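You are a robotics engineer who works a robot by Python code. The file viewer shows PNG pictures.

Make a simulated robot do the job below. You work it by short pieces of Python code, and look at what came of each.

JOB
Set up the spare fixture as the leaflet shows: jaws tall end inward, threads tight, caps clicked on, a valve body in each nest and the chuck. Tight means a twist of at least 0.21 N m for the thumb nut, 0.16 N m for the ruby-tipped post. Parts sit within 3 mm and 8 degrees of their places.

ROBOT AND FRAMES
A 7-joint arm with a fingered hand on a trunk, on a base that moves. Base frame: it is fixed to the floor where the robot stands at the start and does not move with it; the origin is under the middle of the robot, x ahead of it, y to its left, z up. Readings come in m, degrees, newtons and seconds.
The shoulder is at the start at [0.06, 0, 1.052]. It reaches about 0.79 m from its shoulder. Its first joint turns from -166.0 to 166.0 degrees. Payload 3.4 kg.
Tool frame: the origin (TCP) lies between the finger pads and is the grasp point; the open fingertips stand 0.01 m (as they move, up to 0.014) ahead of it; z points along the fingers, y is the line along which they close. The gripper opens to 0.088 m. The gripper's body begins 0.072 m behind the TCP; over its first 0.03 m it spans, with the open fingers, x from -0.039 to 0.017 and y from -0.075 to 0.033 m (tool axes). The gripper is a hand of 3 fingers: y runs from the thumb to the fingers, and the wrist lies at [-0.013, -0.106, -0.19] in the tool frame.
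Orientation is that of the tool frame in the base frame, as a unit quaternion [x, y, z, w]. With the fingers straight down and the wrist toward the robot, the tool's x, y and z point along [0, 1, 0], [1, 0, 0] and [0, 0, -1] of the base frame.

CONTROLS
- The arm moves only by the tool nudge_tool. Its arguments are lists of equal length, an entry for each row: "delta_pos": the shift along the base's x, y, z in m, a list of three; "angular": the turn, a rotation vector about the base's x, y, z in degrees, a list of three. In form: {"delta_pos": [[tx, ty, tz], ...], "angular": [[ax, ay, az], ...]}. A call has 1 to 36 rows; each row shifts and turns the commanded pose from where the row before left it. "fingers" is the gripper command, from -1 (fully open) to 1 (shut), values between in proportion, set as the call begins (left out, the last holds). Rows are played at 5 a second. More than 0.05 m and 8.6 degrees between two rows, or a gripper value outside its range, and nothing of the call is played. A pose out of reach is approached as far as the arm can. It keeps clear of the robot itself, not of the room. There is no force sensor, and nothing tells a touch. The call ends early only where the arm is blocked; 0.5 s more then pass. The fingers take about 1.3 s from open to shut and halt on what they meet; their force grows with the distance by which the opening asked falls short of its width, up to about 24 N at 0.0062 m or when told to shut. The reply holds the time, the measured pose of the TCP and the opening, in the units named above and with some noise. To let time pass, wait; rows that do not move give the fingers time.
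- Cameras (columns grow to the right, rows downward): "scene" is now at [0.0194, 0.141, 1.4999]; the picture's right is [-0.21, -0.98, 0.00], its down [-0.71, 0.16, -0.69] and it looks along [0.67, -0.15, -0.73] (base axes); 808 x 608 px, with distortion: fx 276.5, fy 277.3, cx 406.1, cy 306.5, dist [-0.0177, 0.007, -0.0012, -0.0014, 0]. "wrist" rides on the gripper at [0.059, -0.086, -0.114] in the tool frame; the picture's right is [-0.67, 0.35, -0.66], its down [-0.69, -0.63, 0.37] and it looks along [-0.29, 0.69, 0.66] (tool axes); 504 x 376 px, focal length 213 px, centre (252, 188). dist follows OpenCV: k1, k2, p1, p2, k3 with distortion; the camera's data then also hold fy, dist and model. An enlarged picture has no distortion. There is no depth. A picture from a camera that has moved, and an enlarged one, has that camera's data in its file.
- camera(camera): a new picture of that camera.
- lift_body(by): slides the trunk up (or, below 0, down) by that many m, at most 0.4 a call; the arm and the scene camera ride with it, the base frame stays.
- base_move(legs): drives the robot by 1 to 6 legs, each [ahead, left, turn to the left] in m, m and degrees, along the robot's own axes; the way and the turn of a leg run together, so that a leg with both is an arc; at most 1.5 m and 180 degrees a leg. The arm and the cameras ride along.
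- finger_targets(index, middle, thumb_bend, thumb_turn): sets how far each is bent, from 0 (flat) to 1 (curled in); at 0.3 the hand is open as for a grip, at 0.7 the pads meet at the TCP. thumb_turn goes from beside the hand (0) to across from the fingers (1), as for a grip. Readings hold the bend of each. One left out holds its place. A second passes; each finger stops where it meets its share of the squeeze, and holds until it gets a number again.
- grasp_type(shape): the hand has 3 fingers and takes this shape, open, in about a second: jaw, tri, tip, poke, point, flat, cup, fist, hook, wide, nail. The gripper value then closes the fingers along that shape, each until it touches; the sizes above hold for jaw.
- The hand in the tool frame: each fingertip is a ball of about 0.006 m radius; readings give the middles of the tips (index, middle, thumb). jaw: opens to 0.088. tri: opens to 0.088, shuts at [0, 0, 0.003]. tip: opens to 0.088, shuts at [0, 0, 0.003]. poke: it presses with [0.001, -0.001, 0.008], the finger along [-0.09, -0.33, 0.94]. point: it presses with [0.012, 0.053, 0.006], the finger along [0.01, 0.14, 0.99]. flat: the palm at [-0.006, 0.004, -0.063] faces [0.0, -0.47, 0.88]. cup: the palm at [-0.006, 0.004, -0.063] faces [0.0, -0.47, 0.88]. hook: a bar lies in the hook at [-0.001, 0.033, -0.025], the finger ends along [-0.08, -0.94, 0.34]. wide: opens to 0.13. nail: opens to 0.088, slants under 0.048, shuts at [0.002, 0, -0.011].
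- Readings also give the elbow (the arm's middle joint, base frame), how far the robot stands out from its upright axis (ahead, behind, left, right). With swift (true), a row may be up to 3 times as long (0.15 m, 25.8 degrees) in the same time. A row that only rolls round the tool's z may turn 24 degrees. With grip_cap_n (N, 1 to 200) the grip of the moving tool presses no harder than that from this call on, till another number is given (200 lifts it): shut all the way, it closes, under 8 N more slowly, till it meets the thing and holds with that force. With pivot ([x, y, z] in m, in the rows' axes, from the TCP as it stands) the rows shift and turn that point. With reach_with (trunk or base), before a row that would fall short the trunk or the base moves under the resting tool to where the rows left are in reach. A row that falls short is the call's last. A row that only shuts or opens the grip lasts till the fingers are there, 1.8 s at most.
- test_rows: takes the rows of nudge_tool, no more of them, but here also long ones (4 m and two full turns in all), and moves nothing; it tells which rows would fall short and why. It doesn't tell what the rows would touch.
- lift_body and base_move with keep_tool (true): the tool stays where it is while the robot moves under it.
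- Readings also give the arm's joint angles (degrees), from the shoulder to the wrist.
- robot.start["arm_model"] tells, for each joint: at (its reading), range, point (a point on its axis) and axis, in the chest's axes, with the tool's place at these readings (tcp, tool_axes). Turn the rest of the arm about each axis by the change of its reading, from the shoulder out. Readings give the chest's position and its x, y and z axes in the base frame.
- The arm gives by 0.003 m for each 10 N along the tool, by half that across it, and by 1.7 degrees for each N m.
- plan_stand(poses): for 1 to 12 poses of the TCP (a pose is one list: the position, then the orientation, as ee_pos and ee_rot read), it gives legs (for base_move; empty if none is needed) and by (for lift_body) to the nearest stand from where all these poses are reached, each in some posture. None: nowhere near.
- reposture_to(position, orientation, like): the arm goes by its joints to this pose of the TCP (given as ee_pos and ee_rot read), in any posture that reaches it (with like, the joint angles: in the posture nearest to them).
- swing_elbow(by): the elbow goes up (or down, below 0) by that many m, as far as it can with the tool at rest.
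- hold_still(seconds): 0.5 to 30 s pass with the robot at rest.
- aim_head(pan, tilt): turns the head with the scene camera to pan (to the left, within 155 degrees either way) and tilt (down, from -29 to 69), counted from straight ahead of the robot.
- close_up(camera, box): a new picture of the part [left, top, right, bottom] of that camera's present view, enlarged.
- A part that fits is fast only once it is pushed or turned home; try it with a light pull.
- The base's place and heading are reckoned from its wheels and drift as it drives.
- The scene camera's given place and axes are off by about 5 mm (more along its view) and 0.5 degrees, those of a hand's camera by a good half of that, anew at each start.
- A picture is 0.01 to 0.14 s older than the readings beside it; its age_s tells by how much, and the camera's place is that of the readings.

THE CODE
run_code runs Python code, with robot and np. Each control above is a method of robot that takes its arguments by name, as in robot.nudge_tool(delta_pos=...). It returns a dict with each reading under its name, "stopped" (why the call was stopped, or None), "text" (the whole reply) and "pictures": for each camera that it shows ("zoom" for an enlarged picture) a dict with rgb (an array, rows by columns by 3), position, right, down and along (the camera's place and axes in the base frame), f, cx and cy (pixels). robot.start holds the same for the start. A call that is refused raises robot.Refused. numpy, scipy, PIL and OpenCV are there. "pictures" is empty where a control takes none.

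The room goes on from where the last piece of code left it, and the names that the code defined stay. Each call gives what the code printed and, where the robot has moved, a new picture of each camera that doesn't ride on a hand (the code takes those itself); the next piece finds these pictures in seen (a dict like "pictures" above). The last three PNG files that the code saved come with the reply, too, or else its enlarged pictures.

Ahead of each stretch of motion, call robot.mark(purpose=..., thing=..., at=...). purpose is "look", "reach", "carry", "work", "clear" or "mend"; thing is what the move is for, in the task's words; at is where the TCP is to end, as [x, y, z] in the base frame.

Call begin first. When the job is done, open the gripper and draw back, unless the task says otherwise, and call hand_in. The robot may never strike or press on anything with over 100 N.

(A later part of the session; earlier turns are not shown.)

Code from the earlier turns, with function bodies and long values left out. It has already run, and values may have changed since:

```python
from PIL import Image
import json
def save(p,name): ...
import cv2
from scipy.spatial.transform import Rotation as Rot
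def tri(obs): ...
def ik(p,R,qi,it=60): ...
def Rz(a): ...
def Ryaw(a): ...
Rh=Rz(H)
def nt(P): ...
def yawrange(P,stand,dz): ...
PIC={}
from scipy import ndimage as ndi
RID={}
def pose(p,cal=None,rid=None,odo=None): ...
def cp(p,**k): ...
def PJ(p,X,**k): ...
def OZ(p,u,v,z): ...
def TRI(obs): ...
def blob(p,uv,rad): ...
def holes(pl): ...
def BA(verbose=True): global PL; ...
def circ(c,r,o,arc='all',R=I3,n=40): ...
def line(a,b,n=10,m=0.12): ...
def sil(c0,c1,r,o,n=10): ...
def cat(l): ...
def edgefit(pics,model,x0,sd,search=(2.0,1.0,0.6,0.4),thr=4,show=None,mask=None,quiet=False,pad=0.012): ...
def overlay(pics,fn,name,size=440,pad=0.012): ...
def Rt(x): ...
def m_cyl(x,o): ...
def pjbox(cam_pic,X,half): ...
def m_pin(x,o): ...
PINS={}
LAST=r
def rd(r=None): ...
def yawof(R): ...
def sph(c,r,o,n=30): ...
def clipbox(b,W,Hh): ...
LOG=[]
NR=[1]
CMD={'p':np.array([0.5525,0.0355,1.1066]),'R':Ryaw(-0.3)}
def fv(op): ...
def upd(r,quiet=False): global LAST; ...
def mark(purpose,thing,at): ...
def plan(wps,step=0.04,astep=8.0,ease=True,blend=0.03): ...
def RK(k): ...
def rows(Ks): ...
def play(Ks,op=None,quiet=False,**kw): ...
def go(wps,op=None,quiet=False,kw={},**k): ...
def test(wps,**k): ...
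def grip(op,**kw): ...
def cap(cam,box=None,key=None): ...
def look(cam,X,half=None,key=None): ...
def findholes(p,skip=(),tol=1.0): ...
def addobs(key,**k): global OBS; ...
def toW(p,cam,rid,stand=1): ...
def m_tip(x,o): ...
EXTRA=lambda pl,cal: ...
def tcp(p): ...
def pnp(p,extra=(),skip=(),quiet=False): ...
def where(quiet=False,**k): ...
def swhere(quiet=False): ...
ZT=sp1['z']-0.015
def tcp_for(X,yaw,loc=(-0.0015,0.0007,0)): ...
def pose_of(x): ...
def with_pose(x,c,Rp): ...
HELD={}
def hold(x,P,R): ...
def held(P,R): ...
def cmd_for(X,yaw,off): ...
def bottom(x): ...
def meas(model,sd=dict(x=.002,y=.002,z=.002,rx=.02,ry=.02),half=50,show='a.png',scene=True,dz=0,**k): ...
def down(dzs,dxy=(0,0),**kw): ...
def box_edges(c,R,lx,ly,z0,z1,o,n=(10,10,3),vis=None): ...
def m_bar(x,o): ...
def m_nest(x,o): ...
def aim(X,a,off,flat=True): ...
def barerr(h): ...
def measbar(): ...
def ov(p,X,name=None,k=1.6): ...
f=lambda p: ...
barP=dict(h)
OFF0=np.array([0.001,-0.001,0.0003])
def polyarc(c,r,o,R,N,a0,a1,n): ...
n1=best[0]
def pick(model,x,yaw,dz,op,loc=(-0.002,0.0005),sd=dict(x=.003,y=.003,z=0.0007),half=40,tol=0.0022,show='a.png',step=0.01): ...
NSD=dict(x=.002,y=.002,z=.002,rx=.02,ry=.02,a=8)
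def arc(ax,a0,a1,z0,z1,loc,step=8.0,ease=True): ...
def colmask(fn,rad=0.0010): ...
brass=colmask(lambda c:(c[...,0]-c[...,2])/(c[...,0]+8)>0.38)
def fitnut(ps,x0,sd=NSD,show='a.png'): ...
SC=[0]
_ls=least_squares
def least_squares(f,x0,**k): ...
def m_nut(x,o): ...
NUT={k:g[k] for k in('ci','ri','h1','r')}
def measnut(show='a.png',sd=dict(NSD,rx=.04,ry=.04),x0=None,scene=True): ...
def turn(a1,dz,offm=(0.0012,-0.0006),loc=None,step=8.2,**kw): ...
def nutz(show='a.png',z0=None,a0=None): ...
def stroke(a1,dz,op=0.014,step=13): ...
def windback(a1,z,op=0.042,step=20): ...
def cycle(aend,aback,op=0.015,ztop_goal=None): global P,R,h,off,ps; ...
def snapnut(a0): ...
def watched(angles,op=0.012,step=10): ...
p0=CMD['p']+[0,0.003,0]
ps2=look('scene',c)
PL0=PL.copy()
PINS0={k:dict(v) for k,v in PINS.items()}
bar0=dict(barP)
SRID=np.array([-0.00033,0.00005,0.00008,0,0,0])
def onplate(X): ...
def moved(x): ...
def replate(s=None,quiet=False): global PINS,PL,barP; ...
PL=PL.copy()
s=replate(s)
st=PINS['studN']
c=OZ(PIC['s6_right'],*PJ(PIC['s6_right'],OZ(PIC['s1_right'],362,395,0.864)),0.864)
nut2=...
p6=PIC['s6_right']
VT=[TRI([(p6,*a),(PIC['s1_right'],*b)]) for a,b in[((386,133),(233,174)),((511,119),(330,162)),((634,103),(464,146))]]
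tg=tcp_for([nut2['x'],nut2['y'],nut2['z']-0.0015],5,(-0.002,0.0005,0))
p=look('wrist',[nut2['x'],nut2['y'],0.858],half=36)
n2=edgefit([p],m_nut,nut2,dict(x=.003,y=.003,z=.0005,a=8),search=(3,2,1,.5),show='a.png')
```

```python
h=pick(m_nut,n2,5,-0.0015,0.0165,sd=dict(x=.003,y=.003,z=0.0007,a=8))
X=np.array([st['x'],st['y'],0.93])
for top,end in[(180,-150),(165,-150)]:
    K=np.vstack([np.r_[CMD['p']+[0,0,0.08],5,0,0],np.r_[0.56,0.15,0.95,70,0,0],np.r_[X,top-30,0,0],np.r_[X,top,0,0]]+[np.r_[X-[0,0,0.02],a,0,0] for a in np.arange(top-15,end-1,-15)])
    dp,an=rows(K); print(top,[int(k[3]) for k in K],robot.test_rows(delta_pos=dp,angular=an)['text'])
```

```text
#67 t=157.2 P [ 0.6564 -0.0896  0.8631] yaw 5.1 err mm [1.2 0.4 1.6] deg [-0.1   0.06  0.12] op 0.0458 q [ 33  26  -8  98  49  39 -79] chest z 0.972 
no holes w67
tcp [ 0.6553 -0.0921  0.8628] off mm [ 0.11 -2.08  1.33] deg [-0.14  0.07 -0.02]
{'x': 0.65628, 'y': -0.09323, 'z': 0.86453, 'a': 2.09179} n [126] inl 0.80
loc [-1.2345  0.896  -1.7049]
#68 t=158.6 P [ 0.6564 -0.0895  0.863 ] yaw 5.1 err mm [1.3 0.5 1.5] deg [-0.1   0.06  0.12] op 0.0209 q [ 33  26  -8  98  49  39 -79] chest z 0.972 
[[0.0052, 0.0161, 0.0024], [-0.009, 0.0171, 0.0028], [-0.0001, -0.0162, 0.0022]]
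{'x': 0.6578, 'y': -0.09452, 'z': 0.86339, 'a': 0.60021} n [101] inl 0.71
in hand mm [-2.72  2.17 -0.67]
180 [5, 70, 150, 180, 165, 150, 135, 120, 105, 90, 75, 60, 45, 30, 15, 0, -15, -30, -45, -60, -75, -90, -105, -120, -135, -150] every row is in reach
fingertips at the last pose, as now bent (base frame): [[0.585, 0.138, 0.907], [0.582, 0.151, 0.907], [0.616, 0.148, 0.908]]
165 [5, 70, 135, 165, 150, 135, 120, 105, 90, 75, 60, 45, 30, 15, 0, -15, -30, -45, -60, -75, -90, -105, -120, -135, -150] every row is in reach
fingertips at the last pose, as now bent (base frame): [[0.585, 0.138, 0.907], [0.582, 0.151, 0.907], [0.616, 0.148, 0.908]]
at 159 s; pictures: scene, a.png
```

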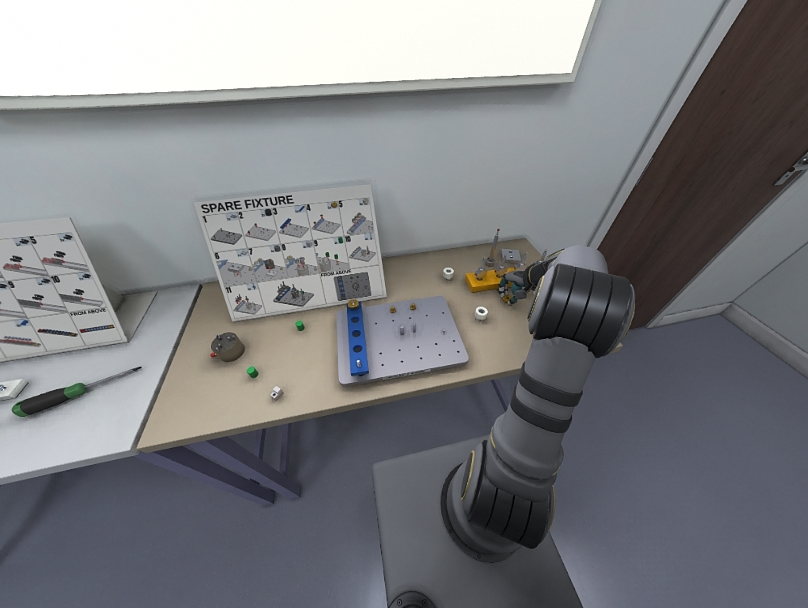

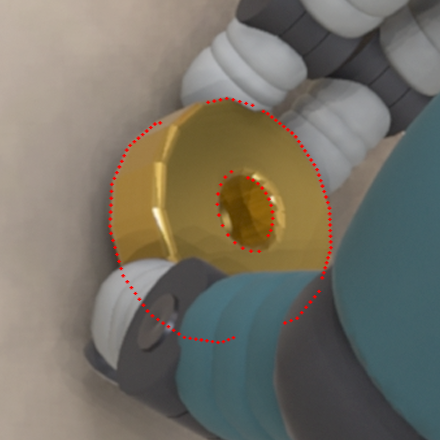

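```python
HELD['c']=np.array([-0.0027,0.001,-0.0018]); HELD['x']['h']=0.0148; NUT['h']=0.0148
X=np.array([st['x'],st['y'],st['z']+0.0148+0.004])
tg=cmd_for(X,170,np.array([0.001,-0.0003,0.0003]))
mark('carry','second thumb nut',tg)
go([(CMD['p']+[-0.005,0,0.05],8),([0.58,0.05,0.955],65),(tg+[0.002,-0.02,0.02],162),(tg,170)],step=0.04,astep=8.3)
print(LAST['fingertips'])
h,P,R,off,ps=meas(m_nut,NSD,half=45,search=(3,2,1,.6,.4),mask=brass)
h=fitnut(ps,h,dict(NSD,rx=.04,ry=.04)); hold(h,P,R)
print('err',(np.array([st['x'],st['y'],st['z']])-bottom(h))*1e3); save(PIC['w%d'%NR[0]],'c.png')
```

```text
#69 t=164.2 P [0.5152 0.3353 0.9291] yaw 169.4 err mm [-0.7  0.5  0.3] deg [ 0.16  0.01 -0.6 ] op 0.0209 q [  -1   24   28   90   12   98 -141] chest z 0.972 
[[0.006, 0.0157, 0.0033], [-0.01, 0.0172, 0.0027], [-0.0001, -0.0162, 0.0022]]
w69 holes 4 med 0.02 corr [ 0.77  0.17 -0.13] [ 0.01 -0.02 -0.03]
tcp [0.5153 0.3354 0.9284] off mm [-0.59  0.58 -0.42] deg [ 0.19 -0.09 -0.57]
{'x': 0.51424, 'y': 0.33829, 'z': 0.93031, 'a': 164.74711, 'rx': -0.03071, 'ry': -0.0329} n [86, 18] inl 0.62
in hand mm [-2.66  1.59 -1.89]
{'x': 0.51412, 'y': 0.33825, 'z': 0.93027, 'a': 163.51923, 'rx': -0.02443, 'ry': -0.04285} n [88, 18] inl 0.65
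in hand mm [-2.6   1.71 -1.86]
err [ 1.6451 -0.5409 -3.3629]
at 164 s; pictures: scene, a.png, c.png
```

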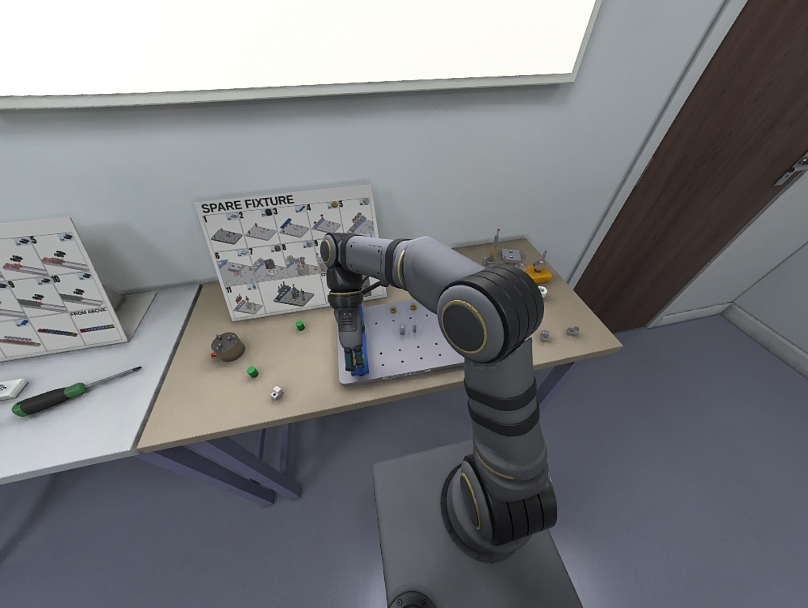

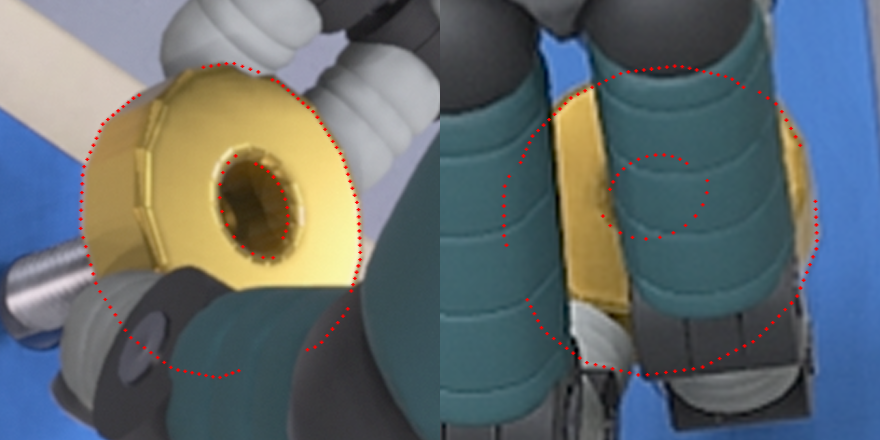

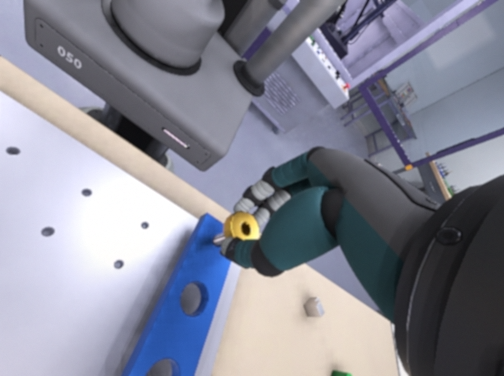

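```python
down([0.0008,0.0016],(0.0019,-0.0007))
h,P,R,off,ps=measnut(scene=False,sd=dict(x=.002,y=.002,z=.0003,rx=.015,ry=.015,a=8))
e=np.array([st['x'],st['y'],st['z']])-bottom(h)
if np.hypot(*e[:2])<0.0013:
    down([0.001,0.0025,0.004,0.006],e[:2]*0.8)
    h,P,R,off,ps=measnut('b.png',scene=False,sd=dict(x=.001,y=.001,z=.001,rx=.015,ry=.015,a=8))
```

```text
#70 t=165.2 P [0.5187 0.3339 0.9273] yaw 169.4 err mm [ 0.9 -0.2  0.1] deg [ 0.16  0.01 -0.6 ] op 0.0209 q [  -1   24   28   90   12   98 -141] chest z 0.972 
w70 holes 5 med 0.04 corr [ 1.22  0.13 -0.35] [-0.06 -0.03 -0.04]
tcp [0.5182 0.335  0.9267] off mm [ 0.41  0.86 -0.52] deg [-0.01 -0.03 -0.52]
{'x': 0.51676, 'y': 0.33789, 'z': 0.92832, 'a': 163.94388, 'rx': -0.01177, 'ry': -0.05265} n [83] inl 0.64
in hand mm [-2.6   1.96 -1.62]
err [-1.15 -0.37 -1.42] top above bar 33.50 rel a 17.0
#71 t=166.5 P [0.5179 0.3347 0.9248] yaw 169.4 err mm [1.  0.8 3.6] deg [ 0.16  0.01 -0.6 ] op 0.0216 q [  -1   24   28   91   12   97 -142] chest z 0.9721 
w71 holes 5 med 0.02 corr [ 0.55  0.33 -0.43] [-0.05 -0.02 -0.06]
tcp [0.517  0.3336 0.9234] off mm [ 0.15 -0.27  2.17] deg [ 0.1  -0.17 -0.55]
{'x': 0.517, 'y': 0.33653, 'z': 0.9265, 'a': 157.36131, 'rx': 0.00853, 'ry': -0.05227} n [88] inl 0.75
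in hand mm [-2.92  0.58 -3.1 ]
err [-1.38  0.69  0.4 ] top above bar 31.68 rel a 10.4
at 167 s; pictures: scene, a.png, b.png
```

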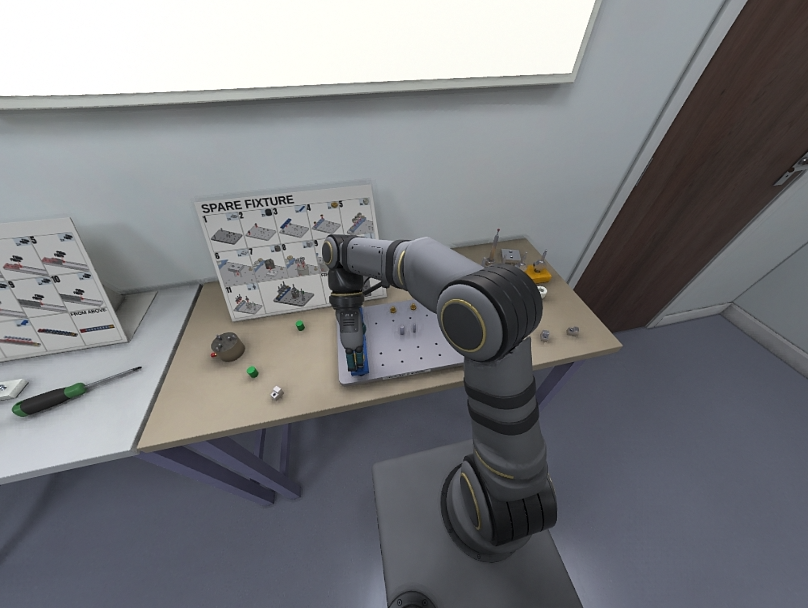

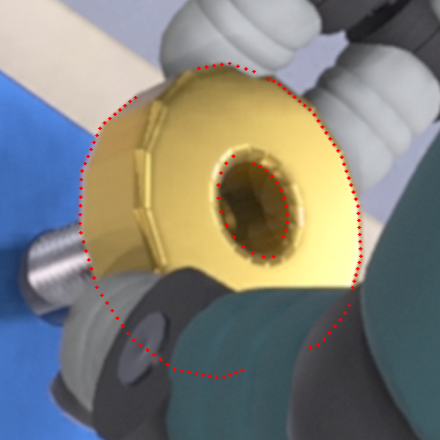

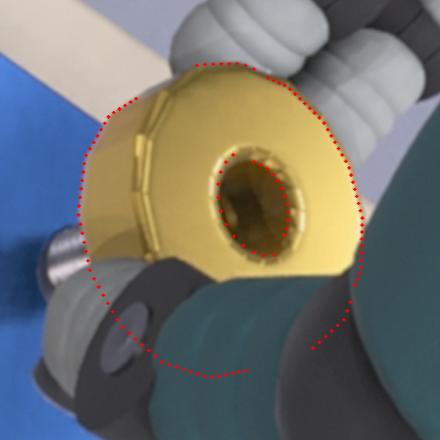

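```python
p0=CMD['p'].copy()
play(np.array([np.r_[p0+d,170,0,0] for d in([-0.0003,0.0002,0.0025],[-0.0014,0.0008,0.003],[-0.0014,0.0008,0.0025],[-0.0014,0.0008,0.001],[-0.0014,0.0008,-0.0005])]))
h,P,R,off,ps=measnut('b.png',scene=False,sd=dict(x=.001,y=.001,z=.001,rx=.015,ry=.015,a=8))
```

```text
#72 t=167.9 P [0.5154 0.3336 0.9218] yaw 169.4 err mm [-0.1 -1.   1.1] deg [ 0.16  0.01 -0.6 ] op 0.0214 q [  -1   24   28   91   12   97 -142] chest z 0.972 
w72 holes 4 med 0.01 corr [ 1.17  0.21 -0.31] [ 0.01 -0.04  0.02]
tcp [0.5157 0.3345 0.9218] off mm [ 0.2  -0.09  1.07] deg [ 0.1  -0.02 -0.54]
{'x': 0.51568, 'y': 0.3381, 'z': 0.92423, 'a': 161.5756, 'rx': -0.02449, 'ry': -0.05814} n [74] inl 0.81
in hand mm [-3.51  0.66 -2.42]
err [-0.15 -0.39  2.67] top above bar 29.40 rel a 14.6
at 168 s; pictures: scene, b.png
```

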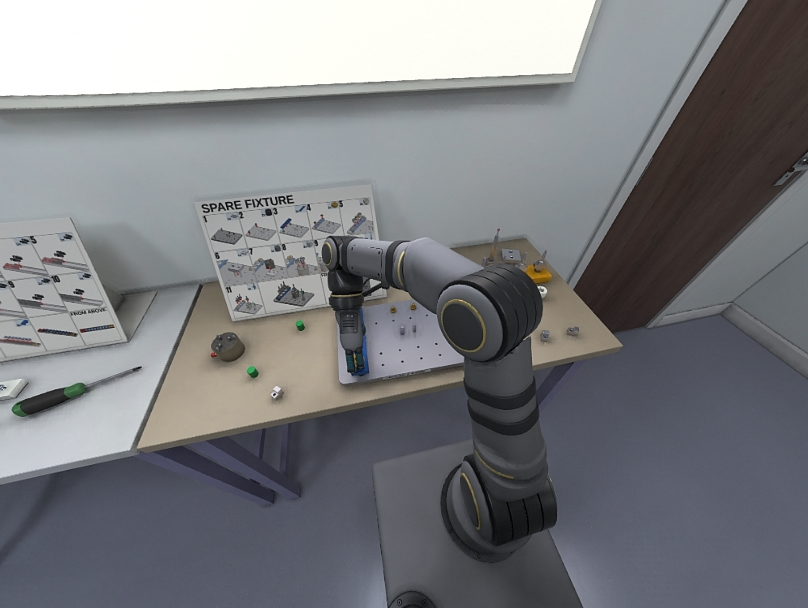

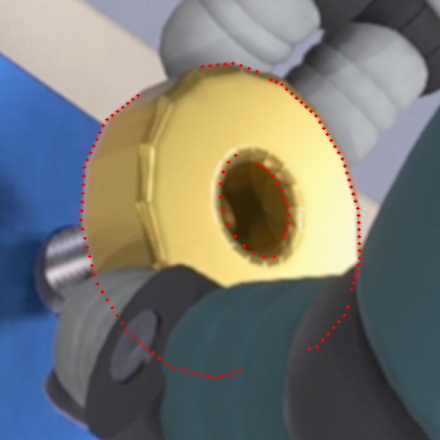

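```python
down([0.002,0.005,0.008,0.0105],(0.0003,-0.0003))
h,P,R,off,ps=measnut('b.png',scene=False,sd=dict(x=.001,y=.001,z=.001,rx=.015,ry=.015,a=8))
```

```text
#73 t=169.2 P [0.5167 0.3349 0.9118] yaw 170.0 err mm [0.9 0.5 1.6] deg [0.   0.   0.01] op 0.0214 q [  -1   25   28   92   11   95 -142] chest z 0.972 
w73 holes 4 med 0.03 corr [0.45 0.67 0.22] [0.02 0.   0.02]
tcp [0.5161 0.3343 0.9117] off mm [0.34 0.01 1.51] deg [ 0.08 -0.08 -0.1 ]
{'x': 0.51616, 'y': 0.33699, 'z': 0.91509, 'a': 159.93369, 'rx': -0.01808, 'ry': -0.04505} n [91] inl 0.78
in hand mm [-2.63  0.44 -3.35]
err [-0.43  0.63 11.82] top above bar 20.27 rel a 12.5
at 169 s; pictures: scene, b.png
```

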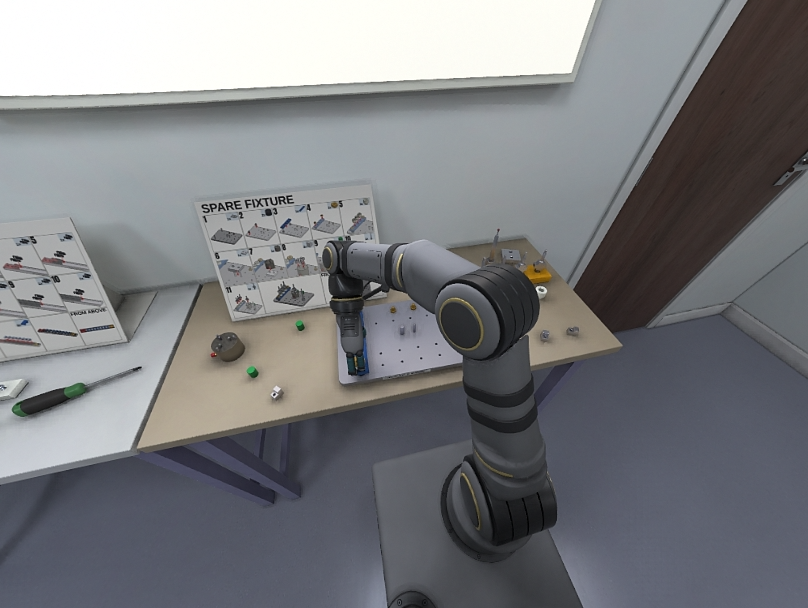

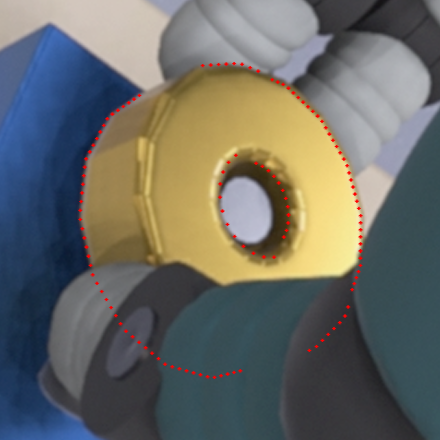

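```python
mark('work','second thumb nut',CMD['p'])
OFFM=np.array([0.0007,-0.0003]); LOCN=np.array([-0.0023,0.0002,0])
ax=np.array([st['x'],st['y']])-OFFM
play(arc(ax,170,-130,CMD['p'][2],CMD['p'][2]-0.0013,LOCN,10),swift=True)
print(LAST['fingertips']); P,R,off=where(); g1=look('wrist',P,half=40); save(g1,'c.png')
zp=0.9147
windback(170,0.9112,step=18)
s=replate(); st=PINS['studN']
h['z']=zp-0.001
h,P,R,off,ps=nutz(a0=h['a']-300); save(ps[0],'b.png')
```

```text
#74 t=176.8 P [0.5188 0.3345 0.9117] yaw -130.2 err mm [ 1.2 -1.9  2.8] deg [-0.72 -0.1  -0.25] op 0.021 q [ 94 -47 108  88  20 106 138] chest z 0.9717 
[[0.0061, 0.0144, 0.0031], [-0.0084, 0.0177, 0.0023], [0.0001, -0.016, 0.0014]]
w74 holes 10 med 0.01 corr [-0.53  0.95 -0.15] [ 0.02 -0.04  0.1 ]
tcp [0.5191 0.3354 0.9103] off mm [ 1.49 -0.95  1.37] deg [-0.73 -0.12 -0.12]
#75 t=182.2 P [0.517  0.3352 0.9129] yaw 169.9 err mm [ 1.5 -0.2  1.7] deg [ 0.07  0.09 -0.09] op 0.0421 q [ -50   26  -34   91   29  102 -159] chest z 0.9714 
too few holes
w75 holes 4 med 0.04 corr [ 0.16 -0.5  -0.45] [-0.04  0.01 -0.05]
tcp [0.5162 0.3357 0.913 ] off mm [0.74 0.35 1.81] deg [ 0.05 -0.   -0.09]
{'x': 0.51617, 'y': 0.33714, 'z': 0.91417, 'a': -139.95586} n [114, 22] inl 0.84
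top above bar 19.35 a mod 17.5 loc [-1.41  0.31 -1.16]
at 182 s; pictures: scene, c.png, a.png, b.png
```

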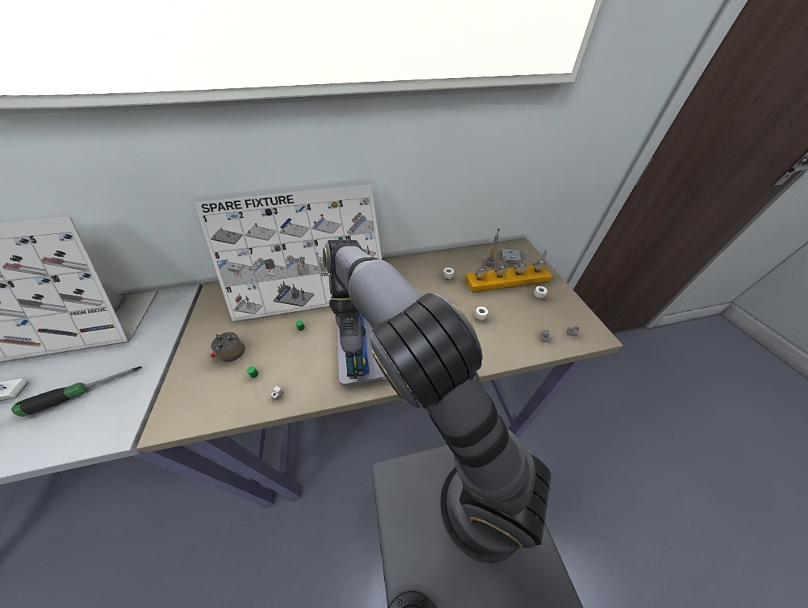

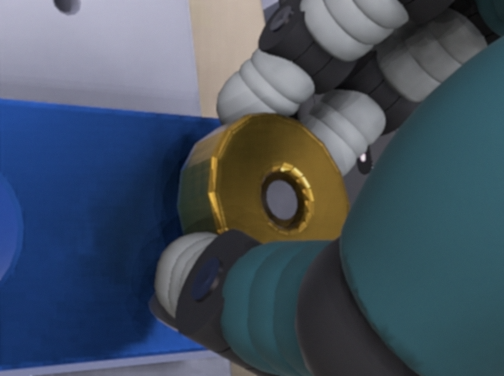

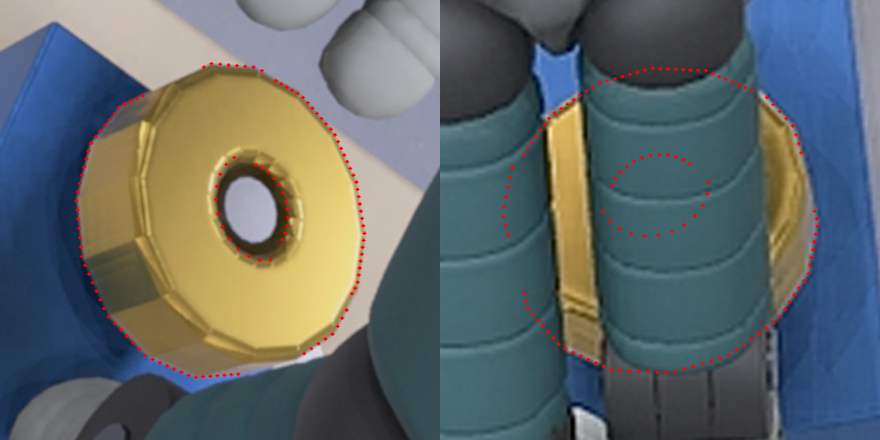

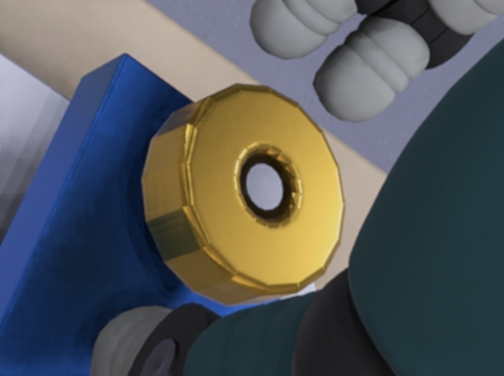

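```python
print([l['r']['elbow'] for l in LOG[-3:]])
def nutz(show='a.png',z0=None,a0=None):
    P,R,off=where(); c=np.array([st['x'],st['y'],z0 or h['z']]); ps=[look('wrist',c-[0,0,0.003],half=34)]
    x=dict(h,x=c[0]-0.0003,y=c[1],z=c[2],rx=0,ry=0)
    if a0 is not None: x['a']=a0
    x=fitnut(ps,x,dict(x=.00015,y=.00015,z=.002,a=8),show); print('top above bar %.2f'%((x['z']-barP['z'])*1e3),'a mod %.1f'%(x['a']%22.5),'loc',np.round(R.T@(pose_of(x)[0]-P)*1e3,2)); return x,P,R,off,ps
def reach_ok(K):
    dp,an=rows(K[::2] if len(K)>36 else K); t=robot.test_rows(delta_pos=dp,angular=an)['text']
    if not t.startswith('every'): print(t)
    return t.startswith('every')
h,P,R,off,ps=nutz()
TURNED=300
for i in range(3):
    ax=np.array([st['x'],st['y']])-OFFM; z=CMD['p'][2]
    if not reach_ok(np.vstack([arc(ax,CMD['yaw'],-130,z,z,LOCN,20),arc(ax,-130,170,z,z,LOCN,20)])): break
    a0=CMD['yaw']; zp=h['z']
    stroke(-130,-0.0013,op=0.016,step=11); print('   elbow',LAST['elbow'])
    windback(170,zp-0.00104-0.003,step=18)
    h,P,R,off,ps=nutz(a0=h['a']-300,z0=zp-0.001); TURNED+=300
    print('   gain %.2f'%((zp-h['z'])*1e3))
    if zp-h['z']<0.0006 or np.abs(off).max()>0.004: break
save(ps[0],'b.png')
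```

```text
[[0.4056, 0.0449, 1.1969], [0.3807, 0.2394, 1.141], [0.3981, 0.1272, 1.193]]
w75 holes 4 med 0.04 corr [ 0.17 -0.51 -0.43] [-0.04  0.01 -0.05]
tcp [0.5162 0.3357 0.913 ] off mm [0.74 0.35 1.83] deg [ 0.05 -0.   -0.09]
{'x': 0.51606, 'y': 0.33728, 'z': 0.91397, 'a': -139.67183} n [114] inl 0.83
top above bar 19.15 a mod 17.8 loc [-1.53  0.45 -0.93]
#76 t=189.7 P [0.5184 0.335  0.9137] yaw -130.2 err mm [ 0.8 -1.4  3.8] deg [-0.49 -0.14 -0.25] op 0.0206 q [-26  26  15  88 -12 104 173] chest z 0.9714 
   elbow [0.4105, 0.0964, 1.1928]
#77 t=195.0 P [0.5155 0.3347 0.9133] yaw 169.8 err mm [ 0.1 -0.7  3.4] deg [ 0.06  0.25 -0.24] op 0.0411 q [-150  -54  -97   92  -20   98 -112] chest z 0.9712 
w77 holes 4 med 0.03 corr [ 1.08  0.76 -1.  ] [ 0.02 -0.04 -0.03]
tcp [0.5156 0.3355 0.9125] off mm [0.06 0.11 2.56] deg [ 0.08  0.14 -0.17]
{'x': 0.51585, 'y': 0.33747, 'z': 0.91224, 'a': -433.69185} n [113] inl 0.72
top above bar 17.41 a mod 16.3 loc [-2.03  0.06  0.26]
   gain 1.73
#78 t=202.2 P [0.5174 0.3351 0.9124] yaw -130.3 err mm [-0.2 -1.2  3.8] deg [-0.13 -0.09 -0.34] op 0.0198 q [-24  26  18  89 -12 104 173] chest z 0.9716 
   elbow [0.4098, 0.0925, 1.1936]
#79 t=207.6 P [0.5155 0.3346 0.9127] yaw 170.0 err mm [-0.  -0.8  4.5] deg [-0.01  0.16  0.01] op 0.0418 q [-151  -55  -97   91  -20   98 -112] chest z 0.9715 
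w79 holes 4 med 0.02 corr [ 0.88  1.44 -0.27] [ 0.04 -0.02  0.02]
tcp [0.5162 0.3347 0.9124] off mm [ 0.72 -0.63  4.16] deg [0.01 0.23 0.03]
{'x': 0.51598, 'y': 0.33729, 'z': 0.91158, 'a': -725.2359} n [111] inl 0.70
top above bar 16.76 a mod 17.3 loc [-2.49  0.67  0.77]
   gain 0.65
at 208 s; pictures: scene, a.png, b.png
```

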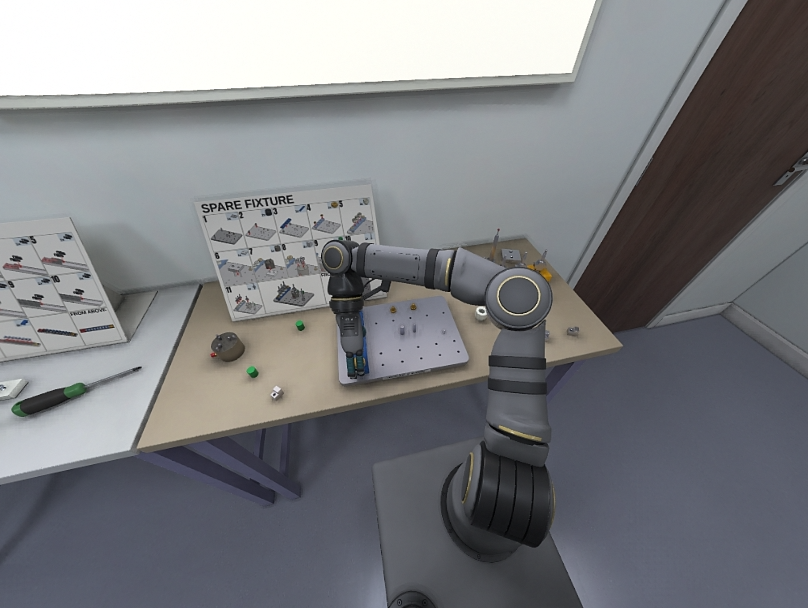

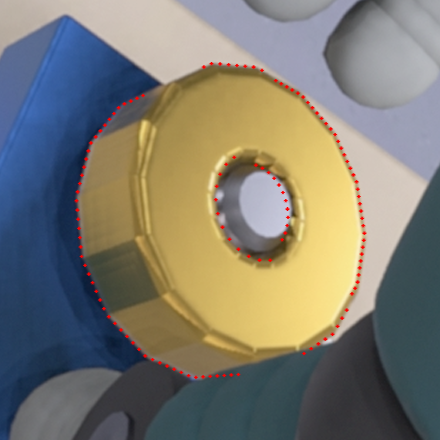

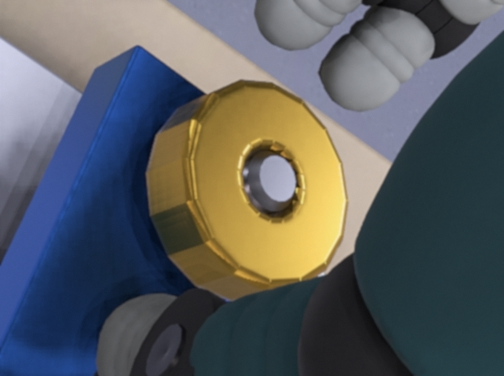

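```python
import re
def cmdtips(d=(0,0,0)):
    t=robot.test_rows(delta_pos=[list(map(float,d))],angular=[[0,0,0]])['text']
    return np.array(json.loads(re.search(r'\(base frame\): (\[\[.*\]\])',t).group(1)))
def truecmd():
    T=np.mean([cmdtips([e,e,e])-e for e in np.arange(0,0.001,0.0002)],0)
    return (T@Rh-np.array(LAST['fingertips'])@CMD['R'].T).mean(0)
print(truecmd(),CMD['p'],rd()[0]); print(LAST['text'])
```

```text
[0.516  0.3351 0.9128] [0.5155 0.3354 0.9082] [0.5155 0.3346 0.9127]
time_s: 207.6
ee_pos: [0.5976, 0.1433, 0.9127]
ee_rot: [-0.504, 0.864, 0.001, -0.001]
opening: 0.0418
shape: jaw
bend: [0.51, 0.51, 0.52, 1.0]
fingertips: [[0.0048, 0.0275, 0.0032], [-0.0088, 0.0273, 0.0027], [-0.0001, -0.0264, 0.002]]
joint angles: [-150.6, -54.7, -97.2, 91.4, -20.3, 98.1, -112.3]
elbow: [0.4361, -0.0619, 1.1201]
joints allow a turn about the tool's z of: [300.0, -40.0]
trunk travel left (down, up): [-0.445, 0.145]
robot x, y, heading: [0.2122, 0.0919, -19.9]
stands out: [0.515, 0.275, 0.274, 0.281]
chest position: [0.2116, 0.0942, 0.9715]
chest axes: [[0.941, -0.3385, 0.0001], [0.3385, 0.941, -0.0006], [0.0001, 0.0006, 1.0]]
head pan, tilt: [-12.3, 46.7]
at 208 s; pictures: scene
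```

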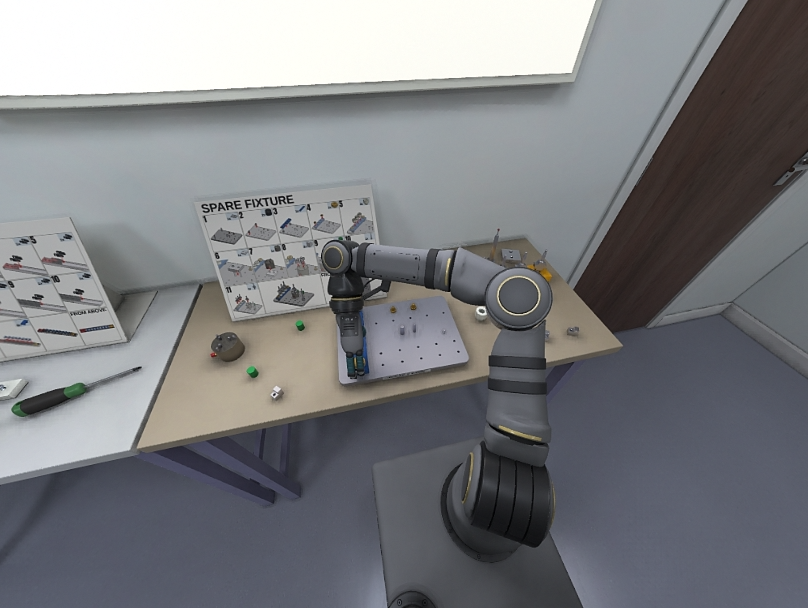

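```python
def sync(tol=0.001):
    t=truecmd(); d=t-CMD['p']
    if np.abs(d).max()>tol: CMD['p']=t; print('synced by',np.round(d*1e3,1))
sync()
ax=np.array([st['x'],st['y']])-OFFM
q=np.r_[ax,0]-Ryaw(170)@LOCN; go([([q[0],q[1],0.9088],170)])
zp=h['z']
stroke(-125,-0.001,op=0.016,step=11); sync(); TURNED+=295
windback(165,zp-0.00104-0.0028,step=18); sync()
s=replate(); st=PINS['studN']
h,P,R,off,ps=nutz(a0=h['a']-295,z0=zp-0.001); print('gain %.2f'%((zp-h['z'])*1e3),TURNED)
```

```text
synced by [ 0.6 -0.3  4.6]
#80 t=208.4 P [0.5167 0.3359 0.9103] yaw 169.9 err mm [1.2 0.5 1.5] deg [-0.09  0.07 -0.09] op 0.0418 q [-151  -55  -98   92  -21   98 -112] chest z 0.9715 
#81 t=215.3 P [0.52   0.3344 0.9092] yaw -125.0 err mm [ 2.3 -2.1  1.4] deg [-0.02 -0.11 -0.01] op 0.021 q [-20  26  24  90 -17 103 171] chest z 0.9716 
#82 t=220.7 P [0.5147 0.3352 0.9087] yaw 164.9 err mm [-0.6 -0.1  1. ] deg [ 0.32  0.17 -0.06] op 0.0419 q [-149  -50 -101   94  -15   93 -113] chest z 0.9716 
synced by [-0.7  0.5  1.4]
plate moved mm [ 0.01 -0.04] deg -0.01 holes 15 med res 0.04 total [3.8 0. ] -1.25
w82 holes 4 med 0.02 corr [ 0.87 -0.12  0.32] [-0.01 -0.02  0.03]
tcp [0.515  0.3354 0.908 ] off mm [ 0.44 -0.51 -1.14] deg [ 0.23  0.04 -0.05]
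{'x': 0.51526, 'y': 0.33807, 'z': 0.90909, 'a': -1014.79001} n [88] inl 0.70
top above bar 14.27 a mod 20.2 loc [-2.7   0.46 -1.09]
gain 2.49 1195
at 221 s; pictures: scene, a.png
```

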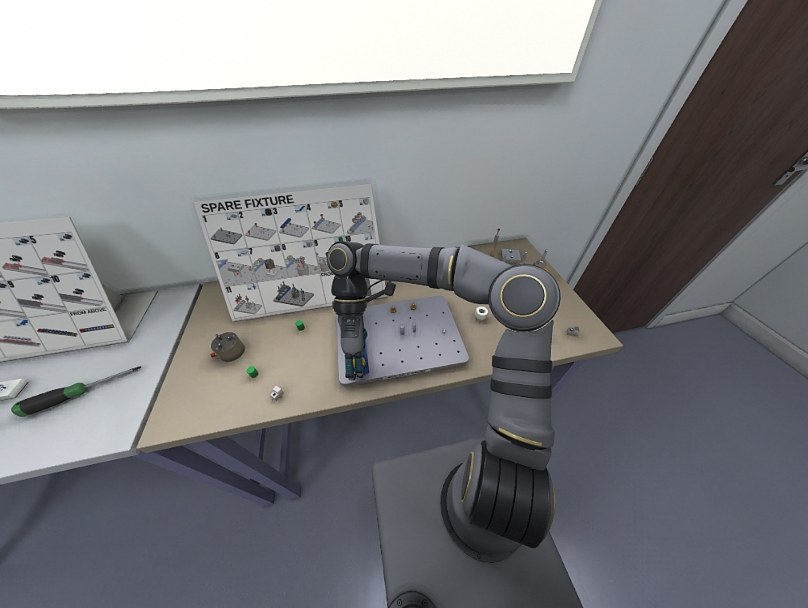

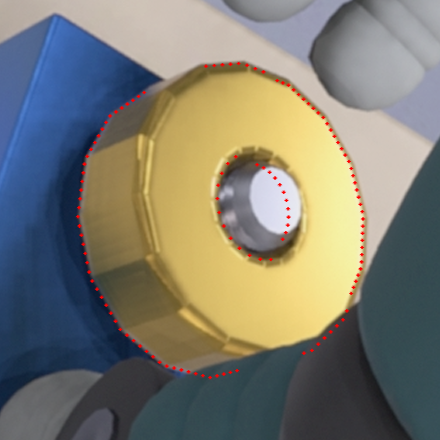

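```python
h['z']=barP['z']+0.0157
def snapnut(a0):
    P,R,off=where(True); p=look('wrist',P,half=36)
    x=dict(h,x=st['x']-0.0003,y=st['y'],rx=0,ry=0,a=a0)
    x=edgefit([p],m_nut,x,dict(x=.001,y=.001,z=.0003),search=(2,1),mask=brass,quiet=True)
    best=None
    for da in(0,7.5,-7.5):
        y=edgefit([p],m_nut,dict(x,a=a0+da),dict(x=.001,y=.001,z=.0003,a=8),search=(1,.6,.4,.3),mask=brass,quiet=True)
        if best is None or SC[0]>best[0]: best=(SC[0],y)
    x=best[1]; w=np.degrees(Rot.from_matrix(R@CMD['R'].T).as_rotvec())
    print('  hand %.1f nut mod %.1f rel %.1f | twist lag %.2f'%(yawof(R),x['a']%22.5,(x['a']-yawof(R))%22.5,w[2]),'op',LAST['opening'],LAST['fingertips'],'loc',np.round(R.T@(pose_of(x)[0]-P)*1e3,1)); return p,x,yawof(R)
def wrap(a,m=22.5): return (a+m/2)%m-m/2
ax=np.array([st['x'],st['y']])-OFFM
K=arc(ax,CMD['yaw'],-55,CMD['p'][2],0.9074,LOCN,11)
play(np.vstack([np.r_[CMD['p'],CMD['yaw'],0,0],K]),op=0.013,swift=True)
p,x,y=snapnut(h['a']-220); ims=[p['rgb']]
while CMD['yaw']>-120 and LAST['fingertips'][2][0]>-0.003:
    a0=x['a']
    play(arc(ax,CMD['yaw'],CMD['yaw']-14,CMD['p'][2],CMD['p'][2],LOCN,7,ease=False))
    p,x,y=snapnut(a0-14); ims.append(p['rgb']); lag=wrap(x['a']-(a0-14)); print('  lag %.1f'%lag)
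    if abs(lag)>3.5: break
Image.fromarray(np.hstack(ims[-3:])).save('c.png')
```

```text
#83 t=226.3 P [0.5195 0.3413 0.9074] yaw -54.8 err mm [2.  2.2 0. ] deg [ 0.   -0.26  0.24] op 0.0175 q [-10   6  42 116 -41  76 123] chest z 0.9712 
  hand -54.7 nut mod 5.4 rel 15.2 | twist lag 0.26 op 0.0175 [[0.0074, 0.0117, 0.0029], [-0.0092, 0.0168, 0.0031], [0.0025, -0.0159, 0.0018]] loc [-3.8  0.1 -3.1]
#84 t=227.4 P [0.5216 0.3397 0.9079] yaw -69.0 err mm [3.8 1.1 0.5] deg [-0.11 -0.04 -0.01] op 0.0176 q [-12  12  40 110 -39  85 134] chest z 0.9711 
  hand -68.9 nut mod 13.4 rel 14.8 | twist lag 0.08 op 0.0176 [[0.0074, 0.0117, 0.0029], [-0.0094, 0.0161, 0.0018], [0.0025, -0.0159, 0.0018]] loc [-4.1 -0.1 -3. ]
  lag -0.5
#85 t=228.4 P [0.522  0.337  0.9063] yaw -82.9 err mm [ 4.  -1.1 -1.1] deg [ 0.28 -0.17  0.1 ] op 0.0175 q [-13  17  38 104 -35  91 144] chest z 0.9711 
  hand -82.7 nut mod 18.7 rel 11.4 | twist lag 0.30 op 0.0175 [[0.0066, 0.0112, 0.0027], [-0.0088, 0.016, 0.003], [0.0002, -0.0157, 0.002]] loc [-3.8 -1.4 -3.3]
  lag -3.2
#86 t=229.4 P [0.5213 0.3365 0.9069] yaw -96.8 err mm [ 3.3 -1.  -0.5] deg [ 0.02 -0.23  0.15] op 0.0175 q [-15  22  36  99 -31  97 154] chest z 0.9726 
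  hand -96.7 nut mod 22.2 rel 6.4 | twist lag 0.30 op 0.0175 [[0.0062, 0.0113, 0.0033], [-0.0088, 0.016, 0.003], [0.0006, -0.017, 0.0021]] loc [-5.8  0.5 -1.4]
  lag -5.1
at 229 s; pictures: scene, c.png
```

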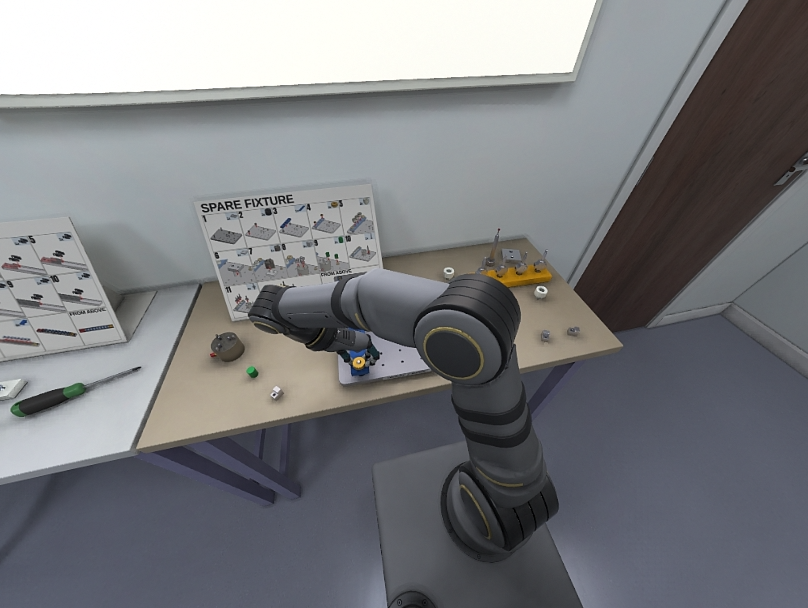

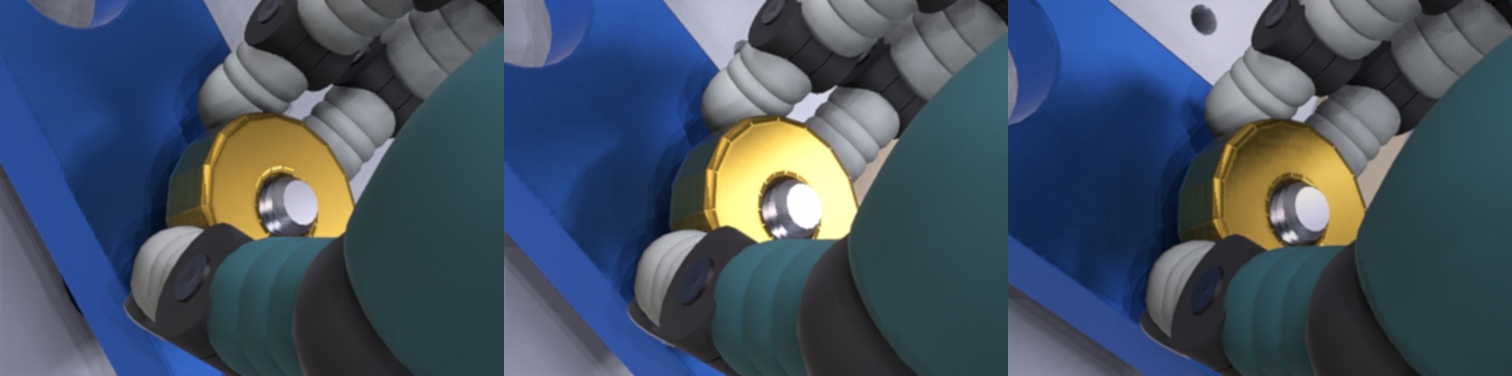

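```python
print(truecmd()-CMD['p'])
s=replate(); st=PINS['studN']
def m_top(x,o): return circ([x['x'],x['y'],x['z']],x['r'],o,'all',n=40)
def nutangle(p,ztop,show=None):
    t=edgefit([p],m_top,dict(x=st['x']-0.0003,y=st['y'],z=st['z'],r=0.0027),dict(x=.001,y=.001,r=.0002),search=(1.2,.8,.4,.3),quiet=True)
    x=dict(h,x=t['x'],y=t['y'],z=ztop,rx=0,ry=0); o=pose(p)[0]; b=np.degrees(np.arctan2(o[1]-t['y'],o[0]-t['x']))
    a=b+np.arange(-75,25,0.25); im=cv2.GaussianBlur(p['rgb'].astype(np.float32),(0,0),0.8); prof=0
    for dz in np.linspace(0.0015,0.008,14):
        X=np.stack([t['x']+0.01385*np.cos(np.radians(a)),t['y']+0.01385*np.sin(np.radians(a)),0*a+ztop-dz],1); uv=PJ(p,X).astype(np.float32)
        prof=prof+cv2.remap(im,uv[None,:,0],uv[None,:,1],cv2.INTER_LINEAR)[0]/14
    g=np.linalg.norm(ndi.gaussian_filter1d(prof,3,axis=0,order=1),axis=1); g=np.minimum(g,np.percentile(g,93))
    ph=np.arange(0,22.5,0.1); sc=[np.sum(g*np.exp(-0.5*(wrap(a-q)/1.2)**2))/np.sum(np.exp(-0.5*(wrap(a-q)/1.2)**2)) for q in ph]; x['a']=ph[int(np.argmax(sc))]
    if show:
        V=np.vstack([line([t['x']+0.01385*np.cos(np.radians(q)),t['y']+0.01385*np.sin(np.radians(q)),ztop-0.001],[t['x']+0.01385*np.cos(np.radians(q)),t['y']+0.01385*np.sin(np.radians(q)),ztop-0.009],5)[0] for q in x['a']+22.5*np.arange(16) if abs(wrap(q-b,360))<80])
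        ov(p,np.vstack([m_nut(x,o)[0],m_top(t,o)[0],V]),show,k=2)
    return x,max(sc)/np.mean(sc)
x,q=nutangle(p,barP['z']+0.015,'a.png'); print(x['a'],q)
save(look('scene',[st['x'],st['y'],0.91],half=25),'b.png')
```

```text
[-0.0002 -0.0007 -0.0003]
plate moved mm [-0.09 -0.06] deg 0.00 holes 3 med res 0.02 total [ 3.7 -0. ] -1.25
20.8 1.3005066995462338
at 229 s; pictures: scene, a.png, b.png
```

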